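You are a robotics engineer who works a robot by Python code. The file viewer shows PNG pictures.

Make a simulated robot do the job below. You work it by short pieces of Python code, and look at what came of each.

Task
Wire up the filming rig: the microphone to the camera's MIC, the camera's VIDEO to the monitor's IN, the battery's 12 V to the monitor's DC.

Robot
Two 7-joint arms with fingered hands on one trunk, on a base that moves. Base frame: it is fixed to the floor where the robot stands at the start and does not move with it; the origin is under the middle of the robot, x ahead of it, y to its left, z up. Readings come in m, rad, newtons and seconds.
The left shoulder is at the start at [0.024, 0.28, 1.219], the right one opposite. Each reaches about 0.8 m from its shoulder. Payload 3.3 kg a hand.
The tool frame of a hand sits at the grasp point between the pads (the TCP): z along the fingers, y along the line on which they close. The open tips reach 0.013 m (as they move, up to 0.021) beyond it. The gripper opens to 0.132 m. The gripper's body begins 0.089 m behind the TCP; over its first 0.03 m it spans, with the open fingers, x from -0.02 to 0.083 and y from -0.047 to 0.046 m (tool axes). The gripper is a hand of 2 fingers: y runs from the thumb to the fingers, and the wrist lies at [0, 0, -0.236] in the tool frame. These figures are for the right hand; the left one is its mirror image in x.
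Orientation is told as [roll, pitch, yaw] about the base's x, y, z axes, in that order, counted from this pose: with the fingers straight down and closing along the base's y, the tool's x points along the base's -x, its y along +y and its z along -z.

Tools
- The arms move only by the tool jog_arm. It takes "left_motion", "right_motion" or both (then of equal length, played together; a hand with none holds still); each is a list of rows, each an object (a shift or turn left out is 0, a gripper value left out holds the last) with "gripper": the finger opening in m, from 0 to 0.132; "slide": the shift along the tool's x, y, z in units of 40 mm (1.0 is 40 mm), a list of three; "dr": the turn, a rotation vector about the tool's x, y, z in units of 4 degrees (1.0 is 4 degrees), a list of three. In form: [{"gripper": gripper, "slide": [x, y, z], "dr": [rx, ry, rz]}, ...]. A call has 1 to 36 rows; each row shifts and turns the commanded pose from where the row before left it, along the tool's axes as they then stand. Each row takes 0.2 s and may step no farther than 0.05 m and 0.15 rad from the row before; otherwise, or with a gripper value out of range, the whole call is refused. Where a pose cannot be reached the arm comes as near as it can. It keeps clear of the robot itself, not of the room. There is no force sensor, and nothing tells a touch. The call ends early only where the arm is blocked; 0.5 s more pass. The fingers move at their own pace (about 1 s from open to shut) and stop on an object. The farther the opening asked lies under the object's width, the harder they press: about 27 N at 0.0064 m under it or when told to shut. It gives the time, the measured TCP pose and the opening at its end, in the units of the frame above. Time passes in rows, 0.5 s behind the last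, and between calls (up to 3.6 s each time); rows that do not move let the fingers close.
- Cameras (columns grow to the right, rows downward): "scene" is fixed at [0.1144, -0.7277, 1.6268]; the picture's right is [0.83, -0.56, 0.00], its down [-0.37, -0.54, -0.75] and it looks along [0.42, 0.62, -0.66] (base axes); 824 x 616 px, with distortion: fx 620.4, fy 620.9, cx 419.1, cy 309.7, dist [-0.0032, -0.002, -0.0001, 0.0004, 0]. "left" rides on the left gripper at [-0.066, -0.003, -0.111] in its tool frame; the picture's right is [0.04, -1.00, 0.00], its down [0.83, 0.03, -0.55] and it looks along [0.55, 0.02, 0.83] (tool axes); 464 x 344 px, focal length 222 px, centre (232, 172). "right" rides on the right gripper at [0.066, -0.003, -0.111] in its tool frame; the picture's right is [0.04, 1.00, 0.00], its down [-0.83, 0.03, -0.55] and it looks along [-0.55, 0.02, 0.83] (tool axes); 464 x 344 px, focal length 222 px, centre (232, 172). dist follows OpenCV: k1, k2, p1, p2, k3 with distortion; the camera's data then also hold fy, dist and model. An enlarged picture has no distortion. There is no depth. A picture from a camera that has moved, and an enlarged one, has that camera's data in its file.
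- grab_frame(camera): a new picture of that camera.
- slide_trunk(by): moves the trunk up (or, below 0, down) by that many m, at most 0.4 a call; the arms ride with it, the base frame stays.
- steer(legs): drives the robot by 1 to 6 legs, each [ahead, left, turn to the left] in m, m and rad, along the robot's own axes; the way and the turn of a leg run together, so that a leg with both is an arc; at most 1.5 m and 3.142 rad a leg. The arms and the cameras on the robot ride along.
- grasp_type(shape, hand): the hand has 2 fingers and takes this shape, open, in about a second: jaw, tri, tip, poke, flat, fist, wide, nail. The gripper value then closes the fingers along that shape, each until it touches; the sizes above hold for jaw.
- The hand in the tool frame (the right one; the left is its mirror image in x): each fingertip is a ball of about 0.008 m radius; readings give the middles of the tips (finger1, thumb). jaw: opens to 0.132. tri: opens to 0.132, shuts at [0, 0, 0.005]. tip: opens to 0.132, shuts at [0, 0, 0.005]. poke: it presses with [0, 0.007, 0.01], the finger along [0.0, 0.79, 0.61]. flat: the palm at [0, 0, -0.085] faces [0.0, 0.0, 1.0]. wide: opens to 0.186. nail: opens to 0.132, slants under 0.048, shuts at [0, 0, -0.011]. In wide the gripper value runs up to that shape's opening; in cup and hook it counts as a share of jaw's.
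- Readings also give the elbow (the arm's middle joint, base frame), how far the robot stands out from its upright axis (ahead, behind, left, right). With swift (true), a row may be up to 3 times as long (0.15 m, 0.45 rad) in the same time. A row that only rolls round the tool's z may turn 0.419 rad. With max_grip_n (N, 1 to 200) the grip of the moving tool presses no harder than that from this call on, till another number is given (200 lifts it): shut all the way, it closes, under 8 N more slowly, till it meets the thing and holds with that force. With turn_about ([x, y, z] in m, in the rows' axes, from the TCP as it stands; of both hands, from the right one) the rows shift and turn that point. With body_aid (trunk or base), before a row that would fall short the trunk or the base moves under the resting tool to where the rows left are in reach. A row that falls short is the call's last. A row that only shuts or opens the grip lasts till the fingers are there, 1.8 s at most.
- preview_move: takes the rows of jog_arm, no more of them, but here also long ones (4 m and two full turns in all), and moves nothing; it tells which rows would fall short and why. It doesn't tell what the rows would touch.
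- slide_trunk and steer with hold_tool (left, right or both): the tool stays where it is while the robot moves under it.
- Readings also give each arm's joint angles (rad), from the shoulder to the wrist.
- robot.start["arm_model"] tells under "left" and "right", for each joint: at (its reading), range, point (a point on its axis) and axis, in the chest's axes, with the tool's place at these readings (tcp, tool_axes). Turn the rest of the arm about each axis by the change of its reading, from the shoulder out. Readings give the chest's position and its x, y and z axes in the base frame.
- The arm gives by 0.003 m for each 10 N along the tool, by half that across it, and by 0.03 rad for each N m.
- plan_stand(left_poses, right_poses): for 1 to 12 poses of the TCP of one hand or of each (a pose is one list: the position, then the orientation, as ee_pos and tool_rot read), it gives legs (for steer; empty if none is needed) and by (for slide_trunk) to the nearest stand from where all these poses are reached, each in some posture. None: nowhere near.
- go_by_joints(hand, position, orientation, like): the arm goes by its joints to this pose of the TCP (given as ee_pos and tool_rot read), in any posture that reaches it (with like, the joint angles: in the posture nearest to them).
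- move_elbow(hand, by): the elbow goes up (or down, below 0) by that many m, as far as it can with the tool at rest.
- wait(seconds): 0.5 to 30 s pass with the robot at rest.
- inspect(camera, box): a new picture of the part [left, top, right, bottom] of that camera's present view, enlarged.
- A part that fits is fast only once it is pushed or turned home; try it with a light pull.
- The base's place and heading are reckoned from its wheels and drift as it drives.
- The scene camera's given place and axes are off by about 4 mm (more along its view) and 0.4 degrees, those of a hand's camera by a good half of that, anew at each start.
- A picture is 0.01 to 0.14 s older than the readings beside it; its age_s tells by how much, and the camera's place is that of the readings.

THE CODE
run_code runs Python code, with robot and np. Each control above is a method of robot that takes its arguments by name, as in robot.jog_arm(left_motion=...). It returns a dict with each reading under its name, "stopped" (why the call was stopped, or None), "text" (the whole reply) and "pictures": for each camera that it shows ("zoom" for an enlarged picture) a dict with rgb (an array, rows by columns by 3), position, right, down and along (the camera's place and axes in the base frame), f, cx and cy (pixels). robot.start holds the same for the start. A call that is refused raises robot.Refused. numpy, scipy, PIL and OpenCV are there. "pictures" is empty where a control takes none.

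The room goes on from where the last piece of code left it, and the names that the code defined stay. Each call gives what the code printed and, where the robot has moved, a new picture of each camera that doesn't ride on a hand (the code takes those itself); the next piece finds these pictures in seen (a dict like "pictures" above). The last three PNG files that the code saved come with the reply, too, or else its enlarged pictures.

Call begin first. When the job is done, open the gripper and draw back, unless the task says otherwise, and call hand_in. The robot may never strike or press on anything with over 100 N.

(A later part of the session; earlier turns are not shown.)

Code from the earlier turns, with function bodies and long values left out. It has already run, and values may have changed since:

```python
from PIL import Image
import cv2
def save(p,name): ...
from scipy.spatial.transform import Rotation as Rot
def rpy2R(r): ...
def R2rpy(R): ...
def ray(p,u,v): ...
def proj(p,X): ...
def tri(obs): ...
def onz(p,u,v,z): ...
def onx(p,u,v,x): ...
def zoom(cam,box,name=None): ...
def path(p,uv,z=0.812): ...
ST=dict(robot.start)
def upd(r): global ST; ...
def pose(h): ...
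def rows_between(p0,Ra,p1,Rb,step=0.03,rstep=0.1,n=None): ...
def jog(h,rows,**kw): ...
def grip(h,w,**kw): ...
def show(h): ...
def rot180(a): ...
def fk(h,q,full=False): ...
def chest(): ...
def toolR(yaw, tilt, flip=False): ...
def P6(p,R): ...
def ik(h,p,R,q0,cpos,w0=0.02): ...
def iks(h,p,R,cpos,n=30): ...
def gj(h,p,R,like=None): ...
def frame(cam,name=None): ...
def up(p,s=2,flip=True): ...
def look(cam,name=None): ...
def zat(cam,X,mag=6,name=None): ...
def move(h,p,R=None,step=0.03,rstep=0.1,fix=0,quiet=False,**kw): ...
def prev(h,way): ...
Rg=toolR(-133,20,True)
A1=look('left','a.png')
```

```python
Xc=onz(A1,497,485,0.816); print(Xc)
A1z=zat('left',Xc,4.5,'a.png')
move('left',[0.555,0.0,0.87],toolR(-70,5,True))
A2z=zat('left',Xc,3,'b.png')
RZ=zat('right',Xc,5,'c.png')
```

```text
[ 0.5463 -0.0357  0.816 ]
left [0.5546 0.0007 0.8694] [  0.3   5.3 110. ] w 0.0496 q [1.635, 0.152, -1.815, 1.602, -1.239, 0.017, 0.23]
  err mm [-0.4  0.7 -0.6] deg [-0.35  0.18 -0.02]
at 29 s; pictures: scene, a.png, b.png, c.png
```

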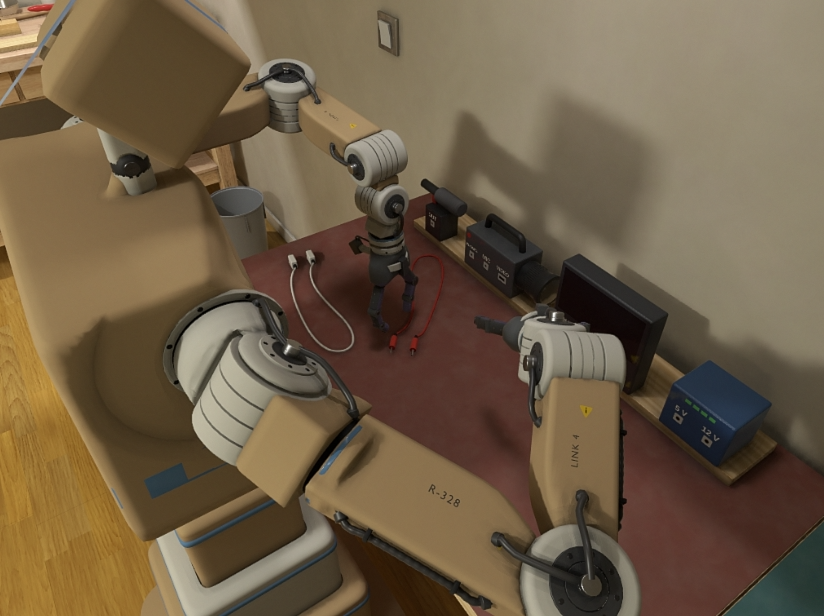

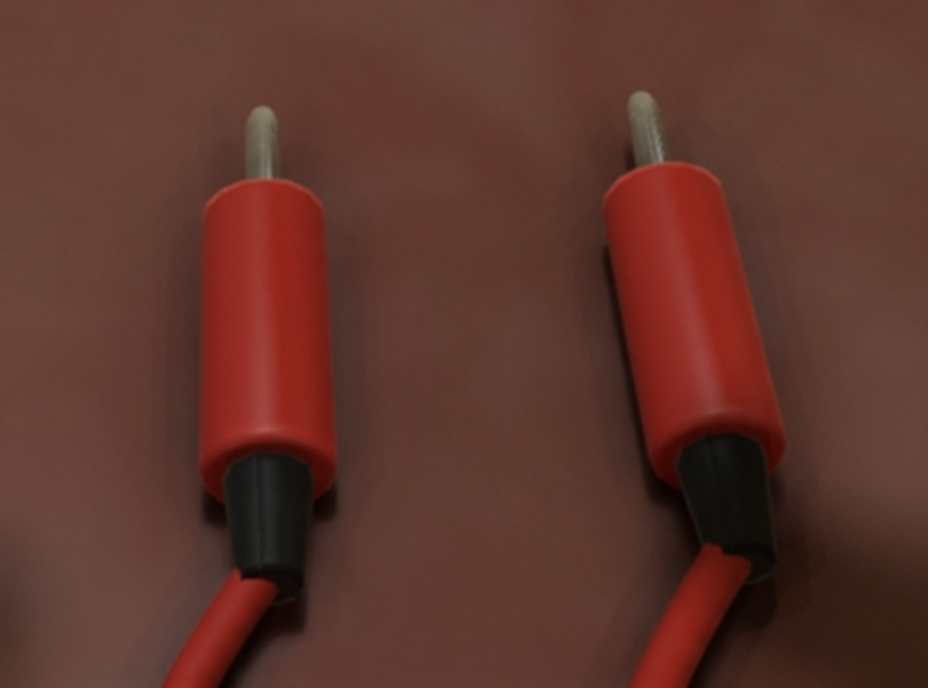

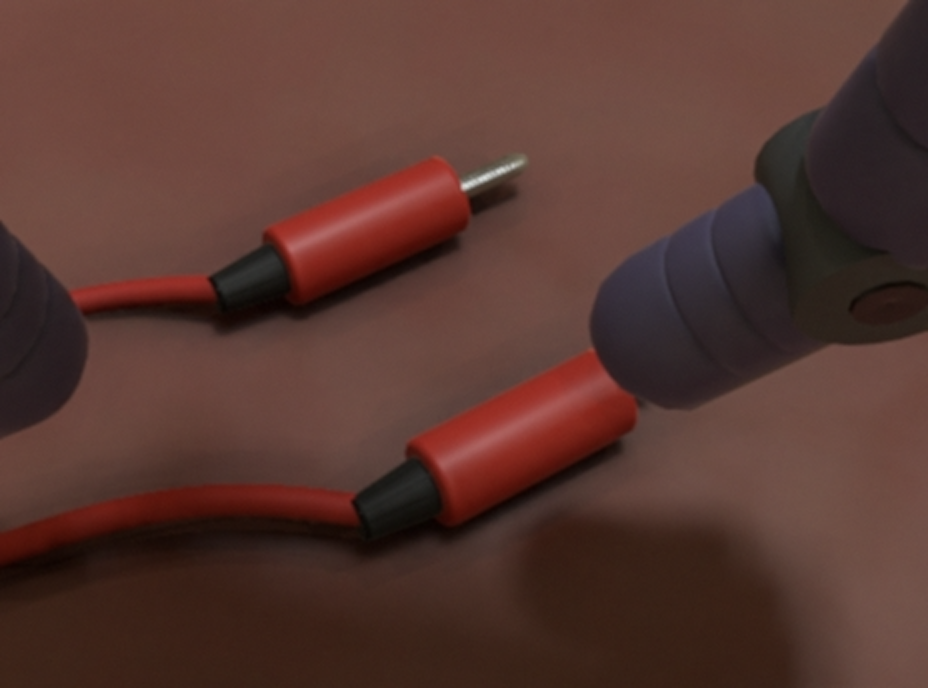

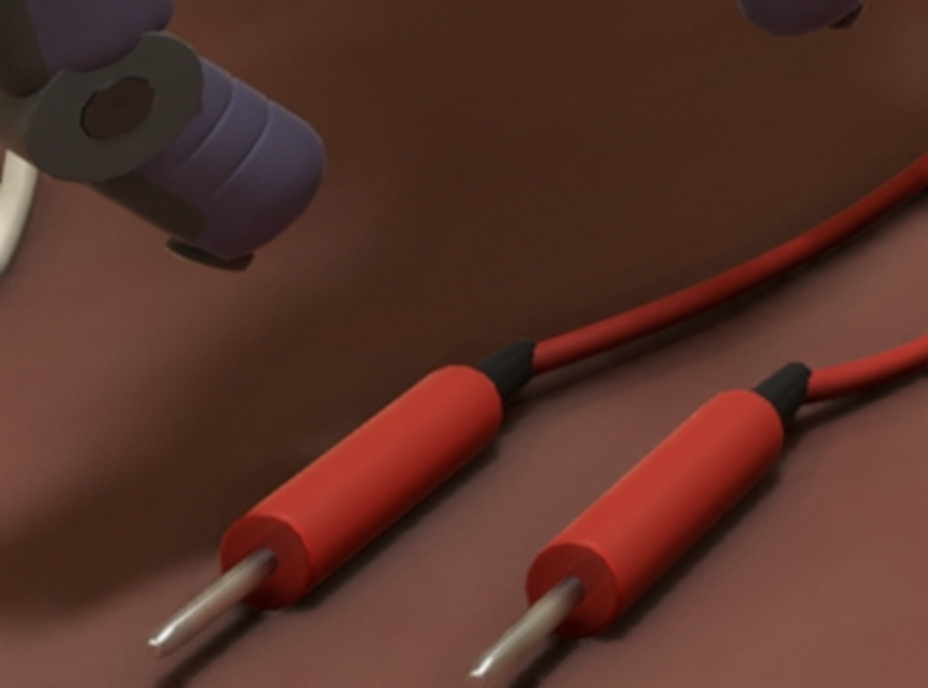

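```python
tipB,e=tri([(A1z,262,112),(A2z,524,161)]);print('tip',tipB,e)
bkB,e=tri([(A1z,268,585),(A2z,214,293)]);print('back',bkB,e)
print('with right', tri([(A1z,262,112),(A2z,524,161),(RZ,477,677)]), tri([(A1z,268,585),(A2z,214,293),(RZ,803,380)]))
d=(tipB-bkB);Ltot=np.linalg.norm(d);d/=Ltot;print(Ltot,d,np.degrees(np.arctan2(d[1],d[0])))
def axis_pt(p,u,v,P,d):
    o,r=ray(p,u,v); n=np.cross(r,d); n/=np.linalg.norm(n)
    dist=(o-P)@n
    A=np.array([d,-r]).T; s=np.linalg.lstsq(A,o-P,rcond=None)[0]
    return s[0],dist
for n,p,u,v in [('body L',A1z,202,330),('body R',A1z,331,330),('pin L',A1z,246,150),('pin R',A1z,279,150),('front top',A2z,438,156),('front bot',A2z,468,226),('rear top',A2z,265,233),('rear bot',A2z,296,306),('front L',A1z,205,215),('rear L',A1z,200,470),('rear R',A1z,337,470)]:
    print(n,np.array(axis_pt(p,u,v,tipB,d))*1000)
```

```text
tip [ 0.545  -0.0651  0.8249] [0.00046809329706588626, 0.0004680932970658394]
back [ 0.5804 -0.0276  0.8248] [0.00011326550770432953, 0.00011326550770447271]
with right (array([ 0.5456, -0.0658,  0.824 ]), [0.001213033870275235, 0.0005646522108004378, 0.0015138458417094363]) (array([ 0.5811, -0.0284,  0.8234]), [0.0012793478014969618, 0.0002728995102748911, 0.0015075092797602369])
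0.05157732394955427 [-0.6866 -0.727   0.0019] -133.36329083320967
body L [-26.3273  -5.9539]
body R [-26.6118   6.0907]
pin L [-4.5111 -1.8243]
pin R [-4.5797  1.547 ]
front top [-12.9454  -5.3776]
front bot [-12.9786   5.7844]
rear top [-41.642   -4.8242]
rear bot [-41.7271   6.2809]
front L [-12.8945  -5.88  ]
rear L [-40.8196  -5.8892]
rear R [-41.1148   6.1053]
at 29 s; pictures: none, as the robot has not moved
```

```python
Ri=toolR(0,20,True)
move('left',[0.62,0.12,0.92],toolR(-30,15,True),quiet=True)
move('left',[0.72,0.219,0.90],Ri)
B1=look('left','a.png')
Xs=np.array([0.787,0.215,0.868])
B1z=zat('left',Xs,4,'b.png')
```

```text
left [0.7198 0.2192 0.9001] [  0.1  19.8 180. ] w 0.0496 q [1.607, 0.59, -1.752, 1.319, -1.145, -0.176, 0.717]
  err mm [-0.2  0.2  0.1] deg [-0.11  0.23 -0.07]
at 33 s; pictures: scene, a.png, b.png
```

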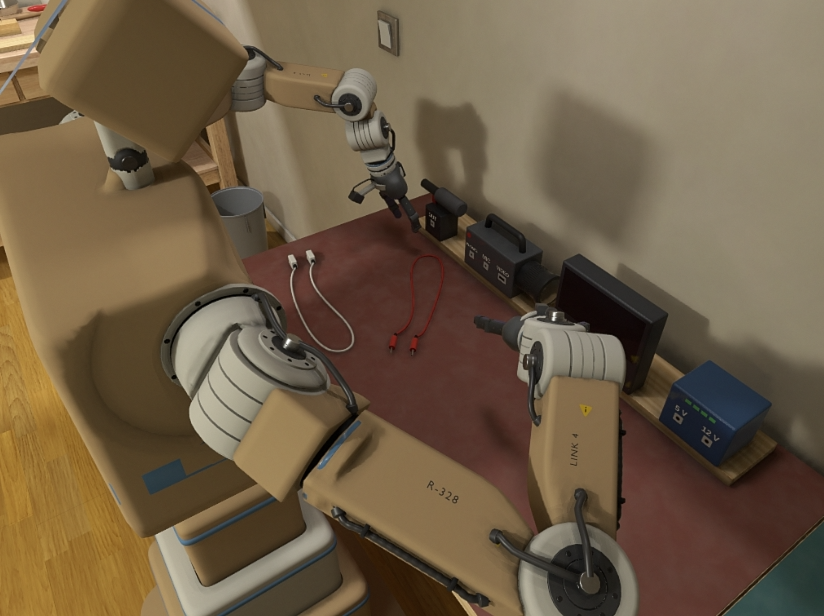

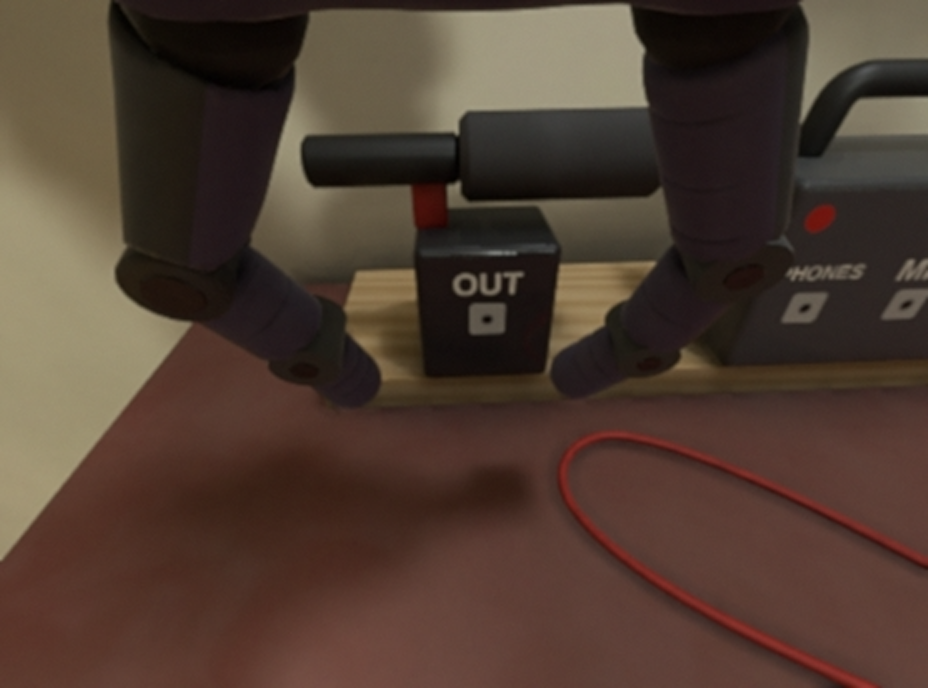

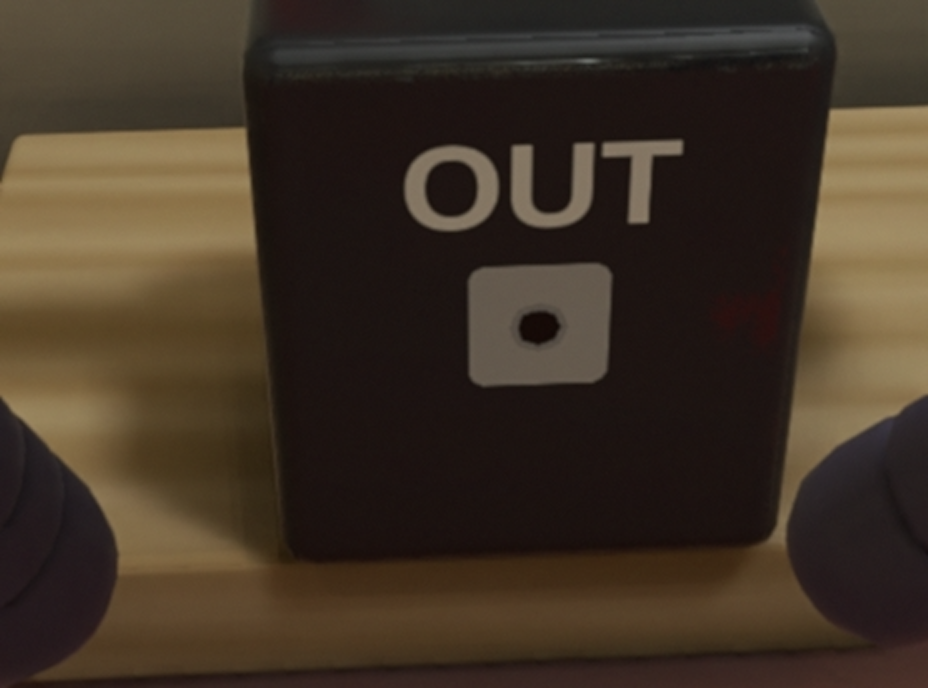

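```python
from scipy import ndimage as ndi
def find_hole(p,guess=None,dbg=False):
    a=np.asarray(p['rgb']).astype(float); g=ndi.gaussian_filter(a.min(axis=2),1.0)
    H,W=g.shape
    if guess is None: guess=(W/2,H/2)
    best=None
    for thr in np.linspace(45,170,14):
        lab,n=ndi.label(g>thr)
        for i,sl in enumerate(ndi.find_objects(lab)):
            m=lab[sl]==i+1
            if m.sum()<600 or sl[0].start==0 or sl[1].start==0 or sl[0].stop==H or sl[1].stop==W: continue
            f=ndi.binary_fill_holes(m); ho=f&~m
            if ho.sum()<60: continue
            l2,n2=ndi.label(ho); sz=ndi.sum(ho,l2,range(1,n2+1)); ho=l2==(np.argmax(sz)+1)
            pts=np.argwhere(f)[:,::-1].astype(np.int32); ha=cv2.contourArea(cv2.convexHull(pts))
            if f.sum()/ha<0.96: continue
            # squareness: 4-gon fit
            per=cv2.arcLength(cv2.convexHull(pts),True); ap=cv2.approxPolyDP(cv2.convexHull(pts),0.04*per,True)
            if len(ap)!=4 or cv2.contourArea(ap)/ha<0.8: continue
            cy,cx=ndi.center_of_mass(ho); py,px=ndi.center_of_mass(f)
            c=np.array([cx+sl[1].start+.5,cy+sl[0].start+.5]); pc=np.array([px+sl[1].start+.5,py+sl[0].start+.5])
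            if np.linalg.norm(c-pc)>0.15*np.sqrt(f.sum()): continue
            mid=(np.median(g[sl][m])+np.median(g[sl][ho]))/2
            sc=np.linalg.norm(c-guess)//40*1000+abs(thr-mid)
            if best is None or sc<best[0]: best=(sc,c,pc,f.sum(),ho.sum())
    return None if best is None else best[1:]
print(find_hole(B1z))
OBS={'micOUT':[(B1z,*find_hole(B1z)[0])],'PHONES':[],'MIC':[],'VIDEO':[]}
G={'micOUT':onx(B1z,*find_hole(B1z)[0],0.787)}; print(G)
def survey(h,names,mag=5):
    ims=[]
    for n in names:
        z=zat(h,G[n],mag); f=find_hole(z,proj(z,G[n]))
        im=z['rgb'].copy()
        if f is not None and np.linalg.norm(onx(z,*f[0],G[n][0])-G[n])<0.02:
            OBS.setdefault(n,[]).append((z,*f[0])); cv2.drawMarker(im,tuple(int(x) for x in f[0]),(0,255,0),cv2.MARKER_CROSS,30,2)
        else: print('no hole',n)
        ims.append(cv2.resize(im,(309,229)))
    return ims
def sheet(ims,name,cols=3):
    ims=list(ims)
    while len(ims)%cols: ims.append(np.zeros_like(ims[0]))
    Image.fromarray(np.vstack([np.hstack(ims[i:i+cols]) for i in range(0,len(ims),cols)])).save(name)
dl=G['micOUT']-np.array([0.787,0.2187,0.8593])
G['PHONES']=np.array([0.785,0.0742,0.8619])+dl;G['MIC']=np.array([0.785,0.027,0.8629])+dl;G['VIDEO']=np.array([0.785,-0.0241,0.8638])+dl
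grip('left',0.03)
ims=[]
for p,names in [([0.735,0.25,0.86],['micOUT']),([0.735,0.16,0.86],['micOUT','PHONES']),([0.73,0.08,0.86],['micOUT','PHONES','MIC','VIDEO']),([0.73,0.02,0.90],['PHONES','MIC','VIDEO']),([0.73,-0.04,0.86],['PHONES','MIC','VIDEO'])]:
    move('left',p,Ri,quiet=True); ims+=survey('left',names)
sheet(ims,'a.png',4)
for n in OBS:
    if len(OBS[n])>1:
        X,e=tri(OBS[n]); print(n,X,(np.array(e)*1000).round(2))
show('left')
```

```text
(array([538.8835, 327.5231]), array([539.219, 324.238]), np.int64(16647), np.int64(1124))
{'micOUT': array([0.787 , 0.2065, 0.8699])}
left width 0.0295 [[0.0002, 0.0227, 0.0042], [0.0002, -0.0229, 0.0052]]
no hole PHONES
no hole VIDEO
no hole PHONES
no hole PHONES
no hole MIC
micOUT [0.7793 0.2071 0.8744] [0.54 0.53 0.93 0.41]
MIC [0.7764 0.021  0.8765] [0.07 0.07]
VIDEO [ 0.8014 -0.0316  0.872 ] [6.8 6.8]
left [ 0.7319 -0.0392  0.8601] [ -0.1  19.8 180. ] w 0.0295 q [1.182, -0.222, -0.742, 0.532, -0.979, -1.098, 0.033]
at 43 s; pictures: scene, a.png
```

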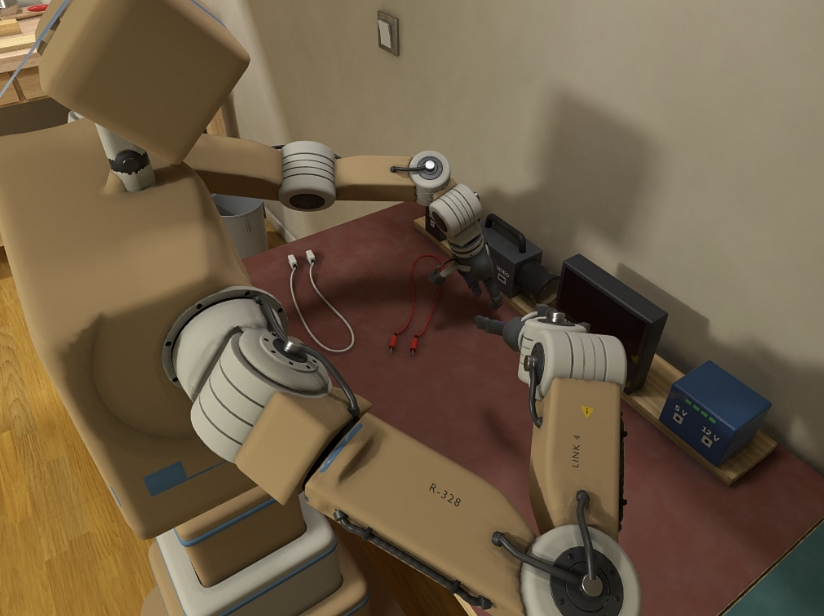

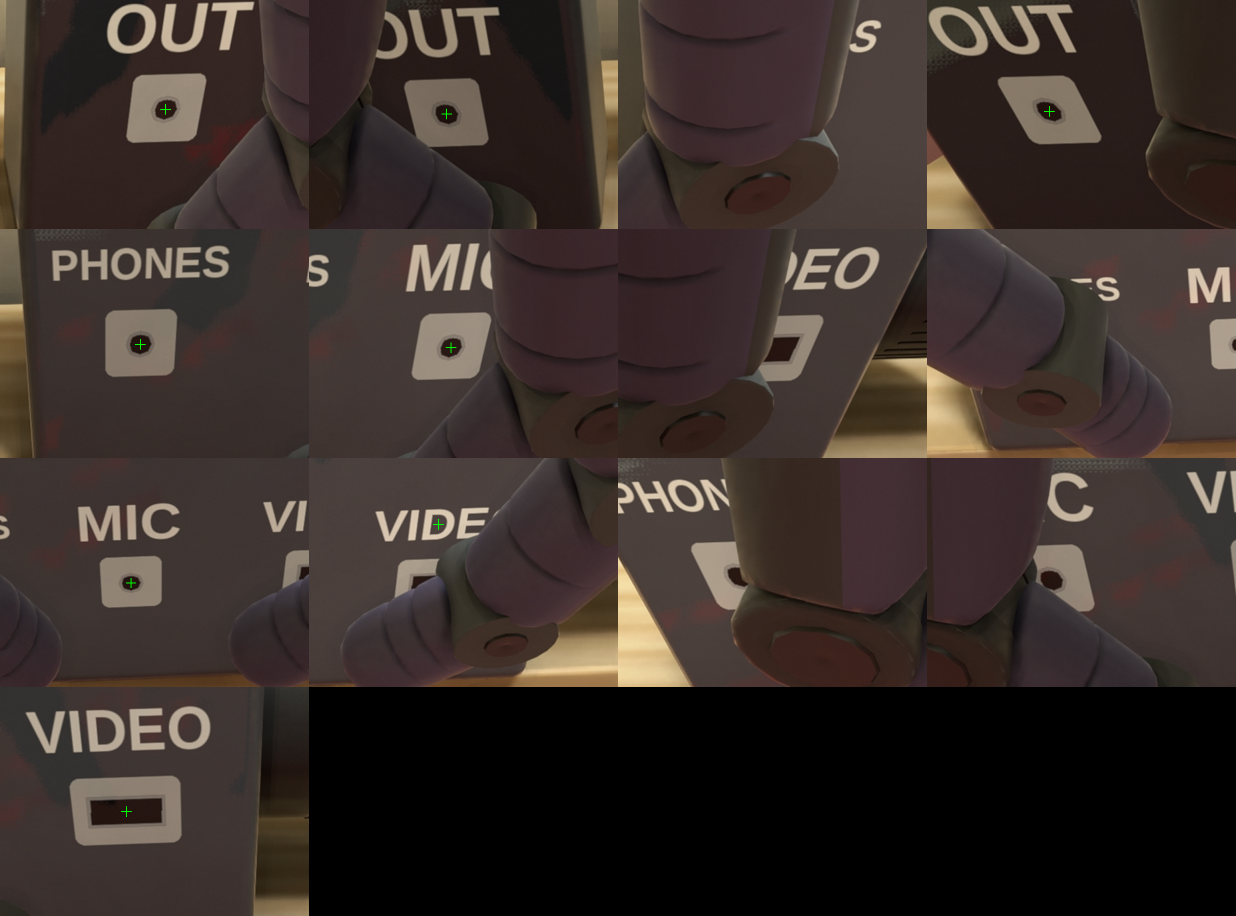

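```python
G['micOUT']=tri(OBS['micOUT'])[0]; G['MIC']=tri(OBS['MIC'])[0]
OBS['VIDEO']=OBS['VIDEO'][1:]; G['VIDEO']=onx(*OBS['VIDEO'][0],0.776); print(G)
move('left',[0.68,0.03,0.90],Ri,quiet=True)
move('left',[0.60,0.0,0.90],toolR(-70,20,True),quiet=True)
FT=np.array([0,-0.0003,0.0047])
dB=np.array([np.cos(np.radians(-133.4)),np.sin(np.radians(-133.4)),0]); Rg=toolR(-133.4,20,True)
gp=tipB-dB*0.0285
grip('left',0.028)
move('left',gp+[0,0,0.05]-Rg@FT,Rg,quiet=True)
move('left',gp+[0,0,0.018]-Rg@FT,Rg,step=0.015,fix=1)
C1=zat('left',gp+[0,0,0.005],3,'a.png'); zat('right',gp+[0,0,0.008],5,'b.png');
print(proj(C1,tipB),proj(C1,bkB))
```

```text
{'micOUT': array([0.7793, 0.2071, 0.8744]), 'PHONES': array([0.785 , 0.062 , 0.8725]), 'MIC': array([0.7764, 0.021 , 0.8765]), 'VIDEO': array([ 0.776 , -0.0305,  0.8762])}
left width 0.0283 [[0.0, 0.022, 0.0062], [0.0003, -0.0224, 0.005]]
left [0.6115 0.0035 0.8989] [  0.   19.8 119.5] w 0.0281 q [0.524, -0.169, -0.419, 1.707, 0.63, -2.012, -2.717]
  err mm [46.1 46.5 51.6] deg [ 0.19 -0.02 72.92]
[624.1862 312.4567] [313.174  414.8128]
at 51 s; pictures: scene, a.png, b.png
```

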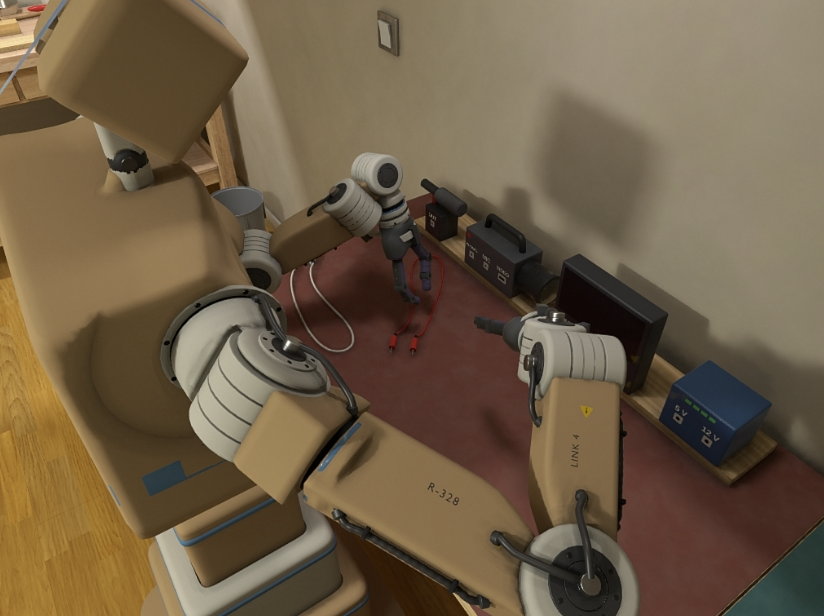

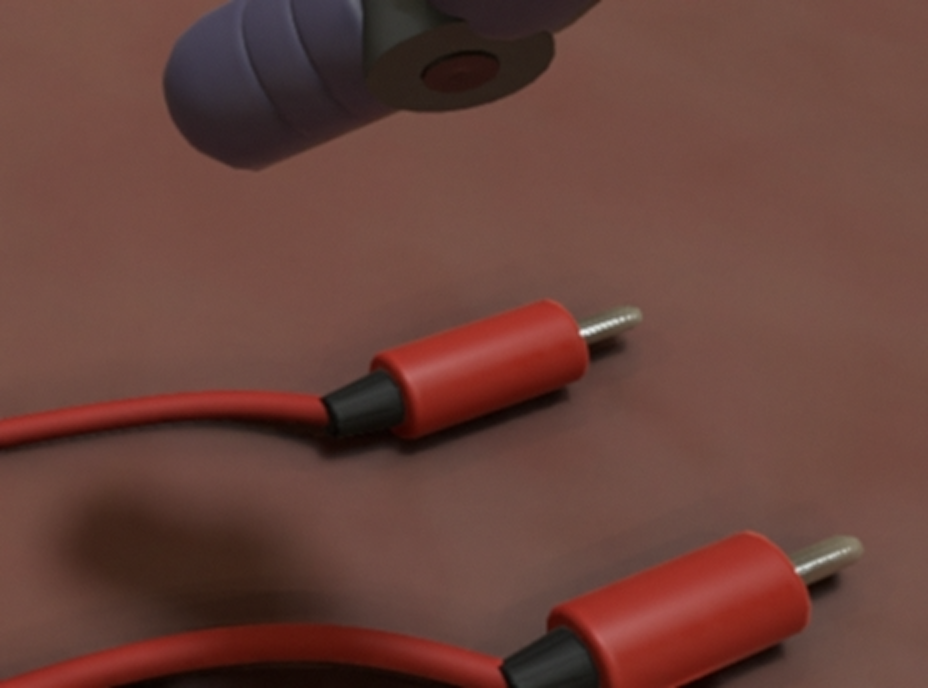

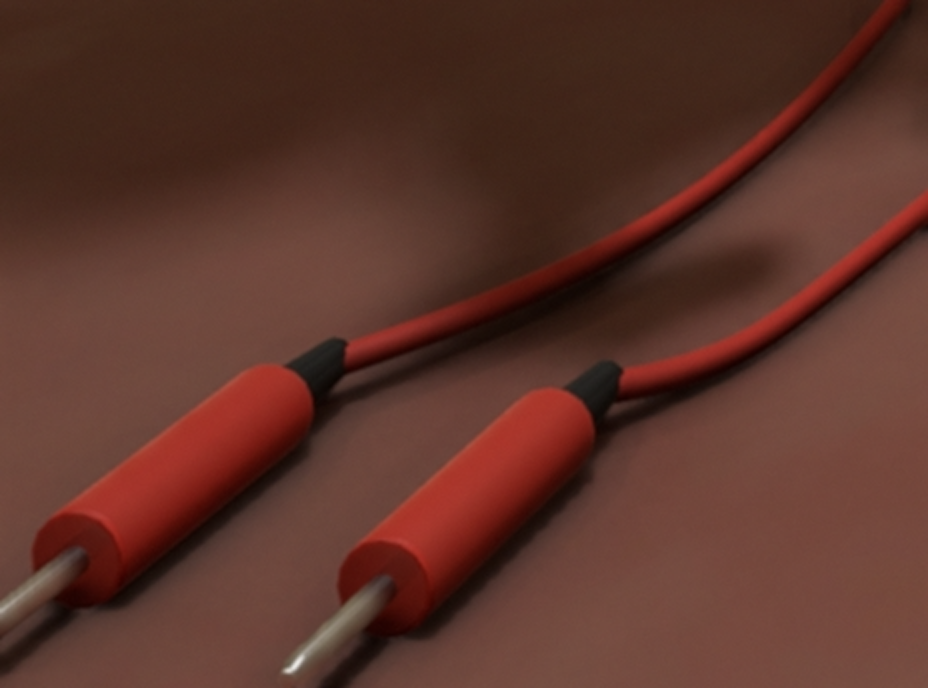

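```python
print(ST['text'][:600])
class Short(Exception): pass
def move(h,p,R=None,step=0.03,rstep=0.1,fix=0,quiet=False,tol=0.006,**kw):
    p=np.array(p,float); p0,Ra=pose(h)
    if R is None: R=Ra
    r=jog(h,rows_between(p0,Ra,p,R,step,rstep),**kw)
    for i in range(fix):
        p0,Ra=pose(h)
        if np.linalg.norm(p0-p)>tol: break
        if r.get('stopped') or (np.linalg.norm(p0-p)<0.0004 and Rot.from_matrix(Ra.T@R).magnitude()<0.006): break
        r=jog(h,rows_between(p0,Ra,p,R,step,rstep),**kw)
    p0,Ra=pose(h); bad=np.linalg.norm(p0-p)>tol or Rot.from_matrix(Ra.T@R).magnitude()>0.04 or r.get('stopped')
    if bad or not quiet:
        show(h); print('  err mm',((p0-p)*1000).round(1),'deg',np.degrees(Rot.from_matrix(Ra@R.T).as_rotvec()).round(2))
    if bad: raise Short(r['text'][:300])
    return r
move('left',[0.62,0.05,0.96],toolR(-40,20,True))
gj('left',[0.60,0.05,0.97],toolR(-70,20,True),[1.7,0.2,-1.9,1.3,-1.1,0.2,0.0])
```

```text
clock: 50.5
left_ee_pos: [0.6115, 0.0035, 0.8989]
left_tool_rot: [0.0, 0.346, 2.086]
left_gripper_width: 0.0281
left_shape: jaw
left_fingertips: [[0.0, 0.022, 0.0062], [0.0003, -0.0224, 0.005]]
left_joint angles: [0.524, -0.169, -0.419, 1.707, 0.63, -2.012, -2.717]
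left_elbow: [0.3555, 0.1396, 0.9857]
left hand out of reach, approached as far as the arm can: row 1 (row 1: the arm would meet the robot's body; short by 0.006 m and 0.105 rad)
right_ee_pos: [0.6195, -0.2719, 1.0197]
right_tool_rot: [0.0, -0.959, 0.874]
right_gripper_width: 0.1314
right_shape: jaw
right_fingertips: [[-0.0002, 0.073
left [0.6115 0.0036 0.8989] [  0.   19.8 119.5] w 0.0281 q [0.524, -0.169, -0.419, 1.707, 0.63, -2.012, -2.717]
  err mm [ -8.5 -46.4 -61.1] deg [  0.14   0.11 -20.48]
Traceback (most recent call last):
  File "code21", line 18, in <module>
    move('left',[0.62,0.05,0.96],toolR(-40,20,True))
    ~~~~^^^^^^^^^^^^^^^^^^^^^^^^^^^^^^^^^^^^^^^^^^^^
  File "code21", line 16, in move
    if bad: raise Short(r['text'][:300])
            ^^^^^^^^^^^^^^^^^^^^^^^^^^^^
Short: clock: 50.8
left_ee_pos: [0.6115, 0.0036, 0.8989]
left_tool_rot: [0.0, 0.346, 2.086]
left_gripper_width: 0.0281
left_shape: jaw
left_fingertips: [[0.0, 0.022, 0.0062], [0.0003, -0.0224, 0.005]]
left_joint angles: [0.524, -0.169, -0.419, 1.707, 0.63, -2.012, -2.717]
left_elbow: [0.3555, 0.1396, 0.985
at 51 s; pictures: scene
```

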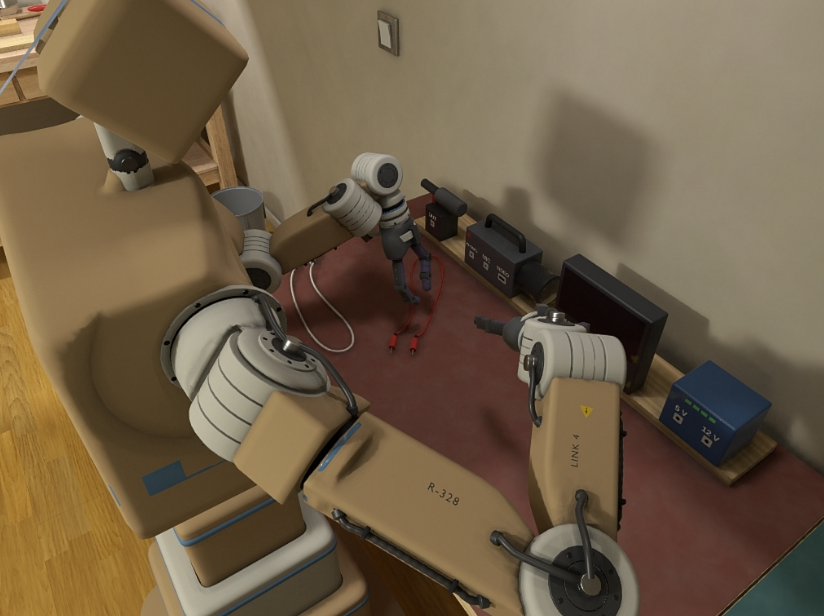

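```python
def flags(r=None):
    t=(r or ST)['text']; return [l for l in t.split('\n') if ('reach' in l or 'short' in l or 'block' in l or 'touch' in l)]
print(flags())
prev('left',[([0.68,0.03,0.90],Ri)])
prev('left',[([0.68,0.06,0.90],toolR(-30,25,True)),([0.68,0.1,0.96],toolR(-10,35,True))])
```

```text
["left hand out of reach, approached as far as the arm can: row 1 (row 1: the arm would meet the robot's body; short by 0.019 m and 0.087 rad)"]
4 every row is in reach
left fingertips at the last pose, as now bent (base frame): [[0.681, 0.007, 0.896], [0.681, 0.051, 0.896]]
4 every row is in reach
left fingertips at the last pose, as now bent (base frame): [[0.678, 0.078, 0.956], [0.686, 0.121, 0.956]]
at 51 s; pictures: scene
```

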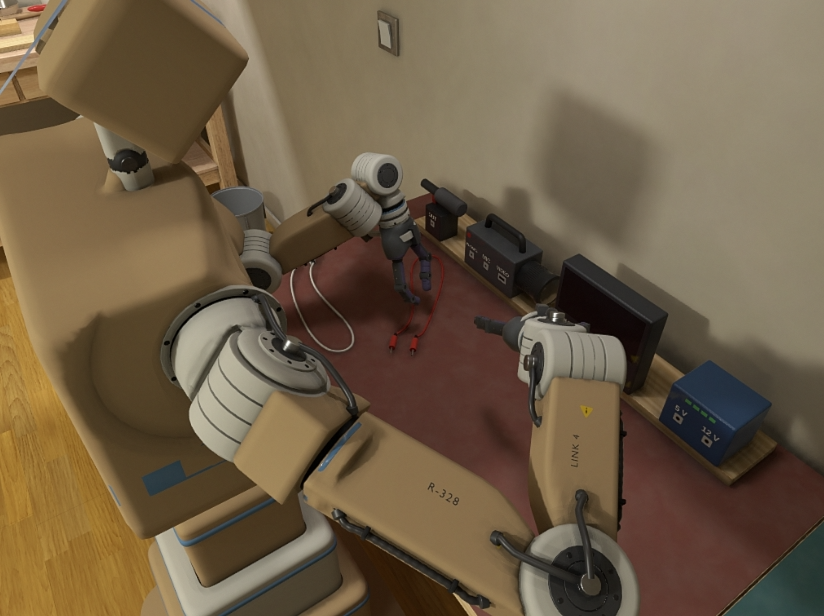

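```python
move('left',[0.68,0.06,0.90],toolR(-30,25,True),quiet=True)
move('left',[0.68,0.1,0.96],toolR(-10,35,True))
r=upd(robot.move_elbow(hand='left',by=0.25)); show('left'); print(ST['left_elbow'],flags())
```

```text
left [0.6792 0.1014 0.9595] [  0.2  34.7 170.4] w 0.0281 q [0.62, 0.161, -0.627, 1.909, 0.853, -1.847, -1.901]
  err mm [-0.8  1.4 -0.5] deg [-0.09  0.3   0.3 ]
left [0.6794 0.1014 0.9594] [ -0.2  35.  170. ] w 0.0281 q [0.808, 0.279, -0.949, 1.845, 1.396, -1.943, -2.126]
[0.4117, 0.2563, 1.0297] ['left hand out of reach, approached as far as the arm can: row 1']
at 55 s; pictures: scene
```

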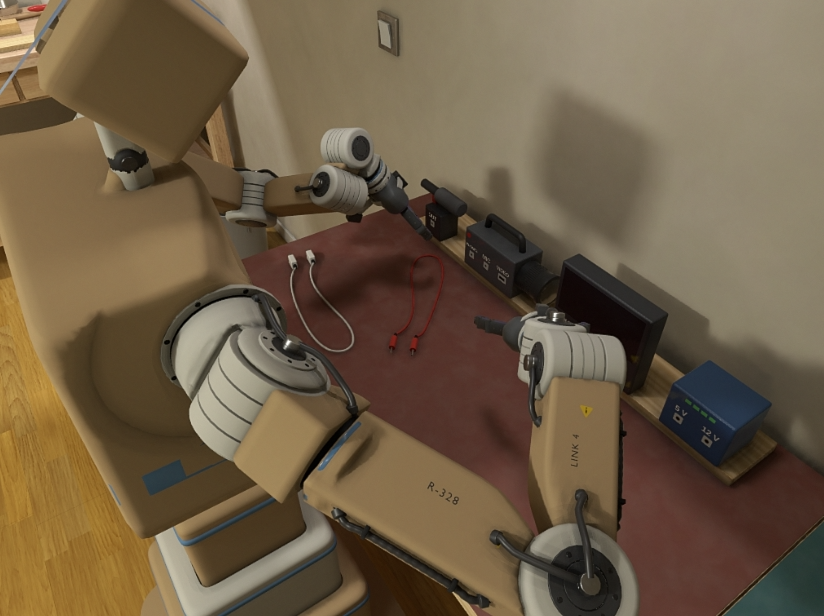

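```python
def fkw(h,q):
    c,C=chest(); p,R,pts=fk(h,q,True); return C@p+c,C@R,[C@x+c for x in pts]
def jpath(h,q0,q1):
    for t in np.linspace(0,1,7):
        p,R,pts=fkw(h,np.array(q0)*(1-t)+np.array(q1)*t); print(round(t,2),p.round(3),'elbow',pts[3].round(2),'wrist',pts[5].round(2))
move('left',[0.66,0.1,1.05],toolR(-10,55,True))
q1,e,a=ik('left',[0.60,0.08,1.05],toolR(-40,20,True),np.array([1.9,0.3,-1.9,1.5,-1.1,0.2,0.3]),chest()[0],w0=0.003); print(q1,e,a)
jpath('left',ST['left_joint angles'],q1)
```

```text
left [0.661  0.0996 1.0502] [  0.5  55.1 170.3] w 0.0281 q [0.813, 0.485, -1.047, 2.283, 1.114, -1.744, -1.649]
  err mm [ 1.  -0.4  0.2] deg [-0.28 -0.07 -0.04]
[ 2.0727  0.5592 -1.7743  1.9237 -1.204   0.179   0.7233] 3.99920146141355e-07 2.5073010252448547e-06
0.0 [0.659 0.099 1.053] elbow [0.4  0.31 1.04] wrist [0.47 0.13 1.19]
0.17 [0.702 0.052 1.166] elbow [0.43 0.31 1.09] wrist [0.47 0.09 1.21]
0.33 [ 0.692 -0.037  1.237] elbow [0.45 0.32 1.14] wrist [0.48 0.06 1.22]
0.5 [ 0.656 -0.115  1.225] elbow [0.46 0.32 1.19] wrist [0.49 0.05 1.22]
0.67 [ 0.63  -0.126  1.151] elbow [0.46 0.32 1.24] wrist [0.51 0.06 1.22]
0.83 [ 0.621 -0.052  1.075] elbow [0.45 0.33 1.29] wrist [0.53 0.09 1.24]
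1.0 [0.6  0.08 1.05] elbow [0.43 0.33 1.34] wrist [0.54 0.13 1.27]
at 56 s; pictures: scene
```

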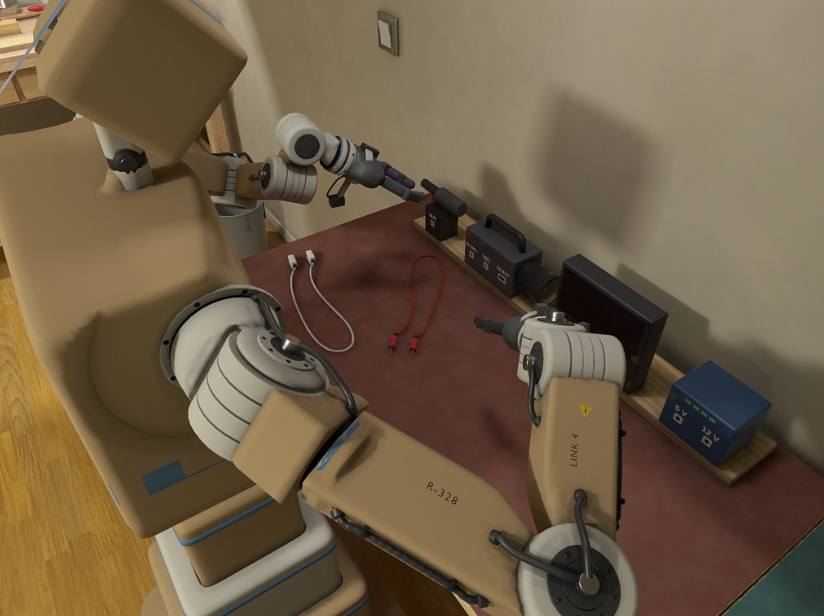

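```python
gj('left',[0.60,0.08,1.05],toolR(-40,20,True),q1)
move('left',gp+[0,0,0.06]-Rg@FT,Rg)
move('left',gp+[0,0,0.018]-Rg@FT,Rg,step=0.015,fix=1)
C1=zat('left',gp+[0,0,0.005],3,'a.png'); zat('right',gp+[0,0,0.008],5,'b.png');
print(proj(C1,tipB),proj(C1,bkB))
```

```text
left [0.6008 0.0808 1.0497] [  0.2  20.1 140.1] w 0.0276 q [2.066, 0.574, -1.752, 1.941, -1.218, 0.171, 0.731]
left [ 0.5648 -0.0429  0.8894] [-0.1 19.9 46.7] w 0.0276 q [1.758, 0.005, -2.124, 1.246, -0.878, 0.621, -0.955]
  err mm [-0.6  0.1  0.1] deg [ 0.01 -0.08  0.12]
left [ 0.5656 -0.0413  0.8485] [ 0.1 19.9 46.5] w 0.0276 q [1.665, -0.023, -2.171, 1.169, -0.834, 0.59, -0.991]
  err mm [0.2 1.7 1.2] deg [ 0.08 -0.   -0.1 ]
[456.4606 211.487 ] [473.7791 556.5329]
at 64 s; pictures: scene, a.png, b.png
```

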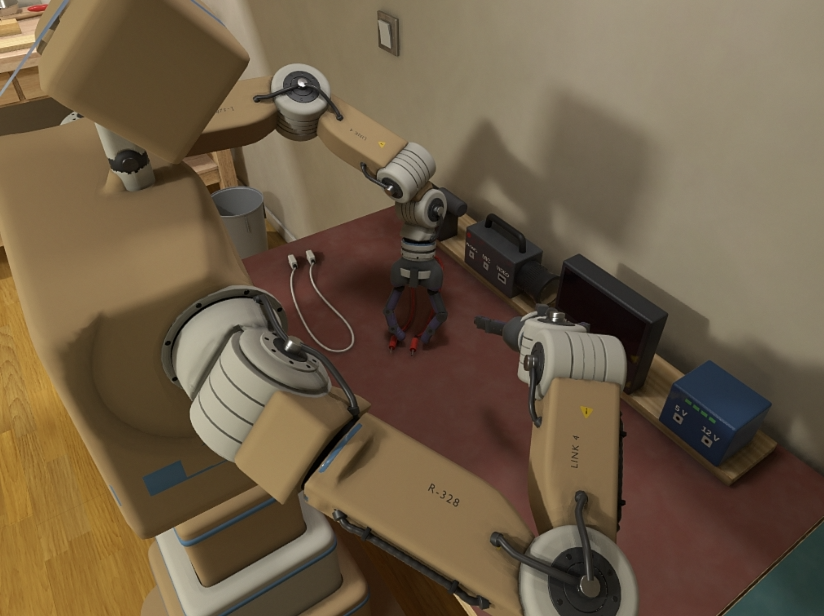

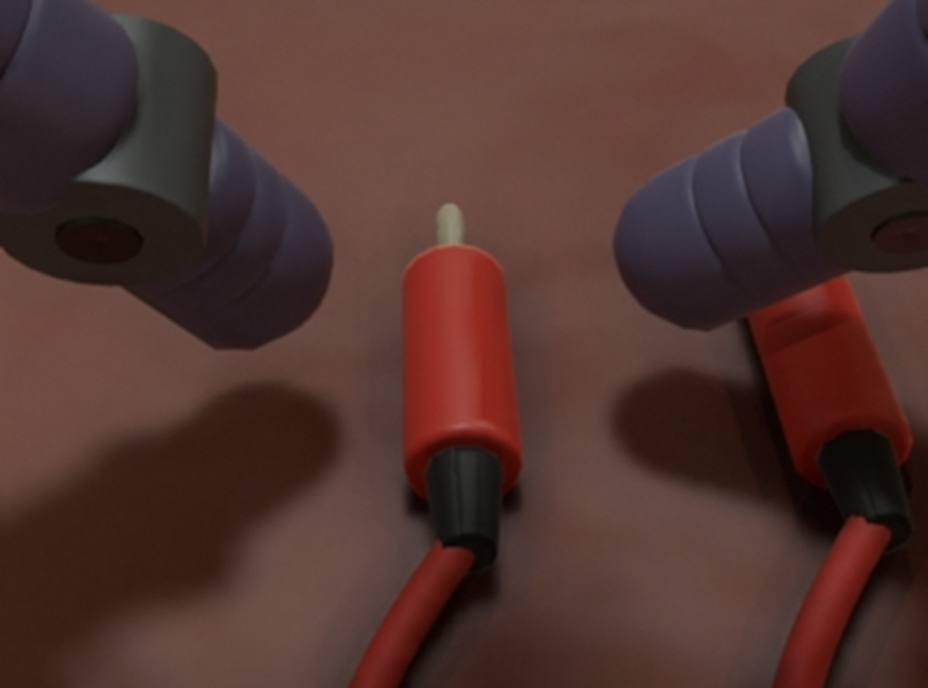

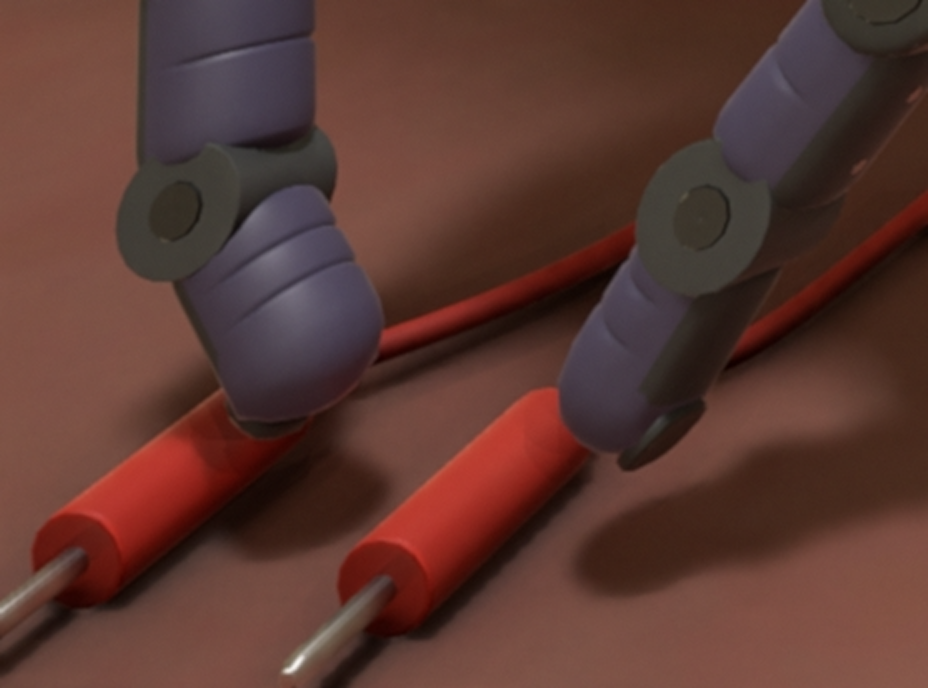

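```python
grip('left',0.021); show('left')
def step(h,dw,rv=(0,0,0),n=1,pad=0,**kw):
    p0,Ra=pose(h); rows=rows_between(p0,Ra,p0+np.array(dw,float),Rot.from_rotvec(np.radians(rv)).as_matrix()@Ra,n=n)+[{}]*pad
    r=jog(h,rows,**kw); p1,Rb=pose(h)
    print('cmd',(np.array(dw)*1000).round(1),'got',((p1-p0)*1000).round(1),'pos',p1,'rot',np.degrees(ST[h+'_tool_rot']).round(1),flags(r)); return r
for dw in [(0,0,0),(0,0,0),(0,-0.001,0),(0,0,0),(0,0,-0.002),(0,0,-0.002)]:
    step('left',dw)
    z=zat('left',gp+[0,0,0.005],3); a=z['rgb'].astype(int); m=(a[...,0]>120)&(a[...,1]<60); m[:,:330]=0; m[:,600:]=0; m[500:]=0
    c=np.array(ndi.center_of_mass(m))[::-1]; print('    body centre on plane',onz(z,*c,0.8249), 'cam',z['position'])
```

```text
left width 0.0171 [[-0.0006, 0.0054, -0.0001], [-0.0001, -0.0112, 0.0016]]
left [ 0.5654 -0.0414  0.8483] [ 0.1 19.9 46.5] w 0.0171 q [1.663, -0.023, -2.171, 1.169, -0.834, 0.592, -0.993]
cmd [0 0 0] got [0. 0. 0.] pos [ 0.5654 -0.0414  0.8483] rot [ 0.1 19.9 46.5] []
    body centre on plane [ 0.5623 -0.048   0.8249] cam [0.6356 0.0278 0.9293]
cmd [0 0 0] got [0. 0. 0.] pos [ 0.5654 -0.0414  0.8483] rot [ 0.1 19.9 46.5] []
    body centre on plane [ 0.5625 -0.0478  0.8249] cam [0.6356 0.0278 0.9293]
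cmd [ 0. -1.  0.] got [ 1.2  0.4 -0.9] pos [ 0.5666 -0.041   0.8474] rot [ 0.1 19.9 46.5] []
    body centre on plane [ 0.5636 -0.0449  0.8249] cam [0.6359 0.0279 0.928 ]
cmd [0 0 0] got [-1.8 -1.   1. ] pos [ 0.5648 -0.042   0.8484] rot [ 0.1 19.9 46.5] []
    body centre on plane [ 0.5639 -0.0475  0.8249] cam [0.6374 0.027  0.9294]
cmd [ 0.  0. -2.] got [ 0.3 -0.1 -2.8] pos [ 0.5651 -0.0421  0.8456] rot [ 0.  20.  46.6] []
    body centre on plane [ 0.5626 -0.0472  0.8249] cam [0.6356 0.027  0.9273]
cmd [ 0.  0. -2.] got [ 1.   1.7 -0.7] pos [ 0.5661 -0.0404  0.8449] rot [ 0.  20.  46.6] []
    body centre on plane [ 0.562  -0.0477  0.8249] cam [0.6355 0.0276 0.9261]
at 68 s; pictures: scene, 139_zoom.png, 142_zoom.png, 145_zoom.png
```

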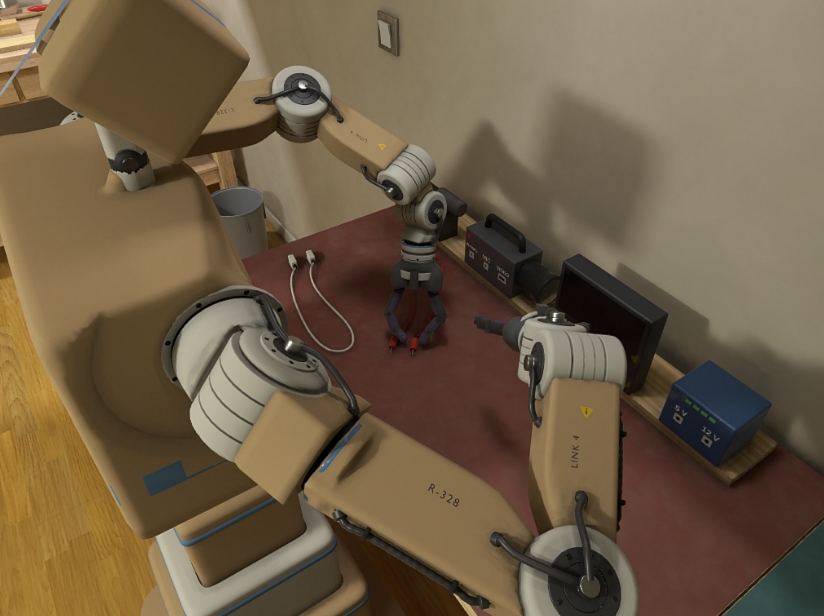

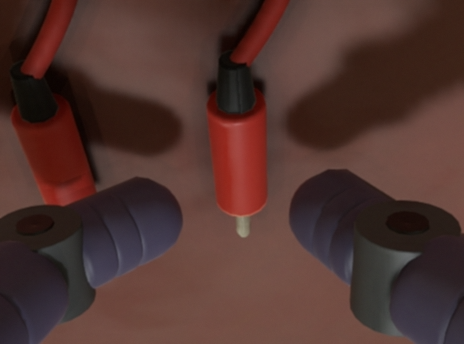

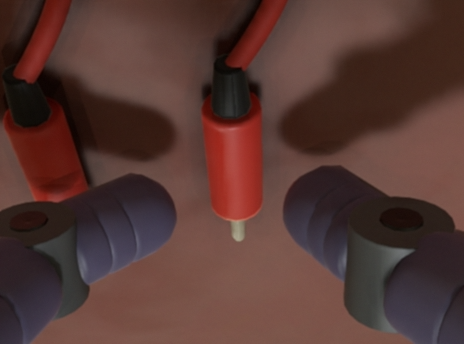

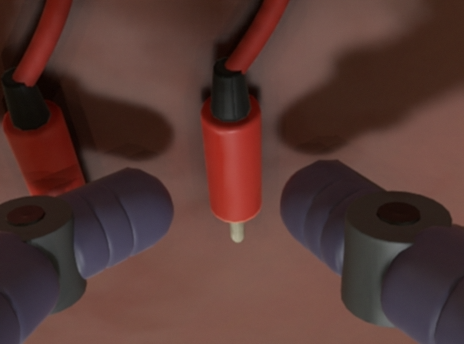

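```python
CMD={'left':[np.array([0.5656,-0.0416,0.8441]),Rg.copy()],'right':list(pose('right'))}
RES={'left':[],'right':[]}
def sync(h,p=None,R=None):
    a,b=pose(h); CMD[h]=[a if p is None else np.array(p,float),b if R is None else R.copy()]; RES[h]=[]
def mv(h,p=None,R=None,d=None,step=0.03,rstep=0.1,n=None,pad=0,quiet=False,tol=0.006,**kw):
    p0,Ra=CMD[h]
    p=p0.copy() if p is None else np.array(p,float)
    if d is not None: p=p+np.array(d,float)
    if R is None: R=Ra
    r=jog(h,rows_between(p0,Ra,p,R,step,rstep,n)+[{}]*pad,**kw)
    CMD[h]=[p,R.copy()]
    a,b=pose(h); e=a-p; er=np.degrees(Rot.from_matrix(b@R.T).as_rotvec()); RES[h].append(np.r_[e*1000,er])
    bad=np.linalg.norm(e)>tol or np.linalg.norm(er)>2.5 or r.get('stopped') or flags(r)
    if bad or not quiet:
        print(h,'cmd',p,'err mm',(e*1000).round(1),'deg',er.round(2),'w',ST[h+'_gripper_width'],'tips',ST[h+'_fingertips'])
    if bad:
        show(h); sync(h); raise Short(str(flags(r))+str(r.get('stopped')))
    return r
fc=CMD['left'][0]+Rg@FT; print('finger centre rel. grip point',(fc-gp)*1000, 'along',(fc-gp)@dB*1000,'lateral',(fc-gp)@np.cross([0,0,1],dB)*1000)
ims=[]
mv('left',gp+[0,0,0.008]-Rg@FT,step=0.004)
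ims.append(cv2.resize(zat('right',gp+[0,0,0.004],6)['rgb'],(464,344)))
for i in range(3):
    mv('left',d=[0,0,-0.002],pad=1)
    ims.append(cv2.resize(zat('right',gp+[0,0,0.004],6)['rgb'],(464,344)))
sheet(ims,'a.png',2)
C2=zat('left',gp,3,'b.png')
```

```text
finger centre rel. grip point [ 0.1602  1.3808 14.7991] along -1.113267631254875 lateral -0.8323351737937625
left cmd [ 0.5654 -0.043   0.8373] err mm [ 0.1 -0.1 -0.1] deg [ 0.16 -0.   -0.  ] w 0.0225 tips [[0.0002, 0.018, 0.0054], [-0.0002, -0.0185, 0.0038]]
left cmd [ 0.5654 -0.043   0.8353] err mm [-0.   0.2  0.5] deg [ 0.2  -0.04 -0.46] w 0.0225 tips [[0.0002, 0.018, 0.0054], [-0.0002, -0.0185, 0.0038]]
left cmd [ 0.5654 -0.043   0.8333] err mm [ 0.3 -1.6  1.4] deg [ 0.12  0.04 -0.46] w 0.0224 tips [[0.0002, 0.018, 0.0054], [-0.0002, -0.0185, 0.0038]]
left cmd [ 0.5654 -0.043   0.8313] err mm [ 0.5 -1.4  3.9] deg [-0.03 -0.04 -0.46] w 0.0205 tips [[0.0002, 0.0199, 0.0046], [-0.0003, -0.0185, 0.005]]
at 71 s; pictures: scene, a.png, b.png
```

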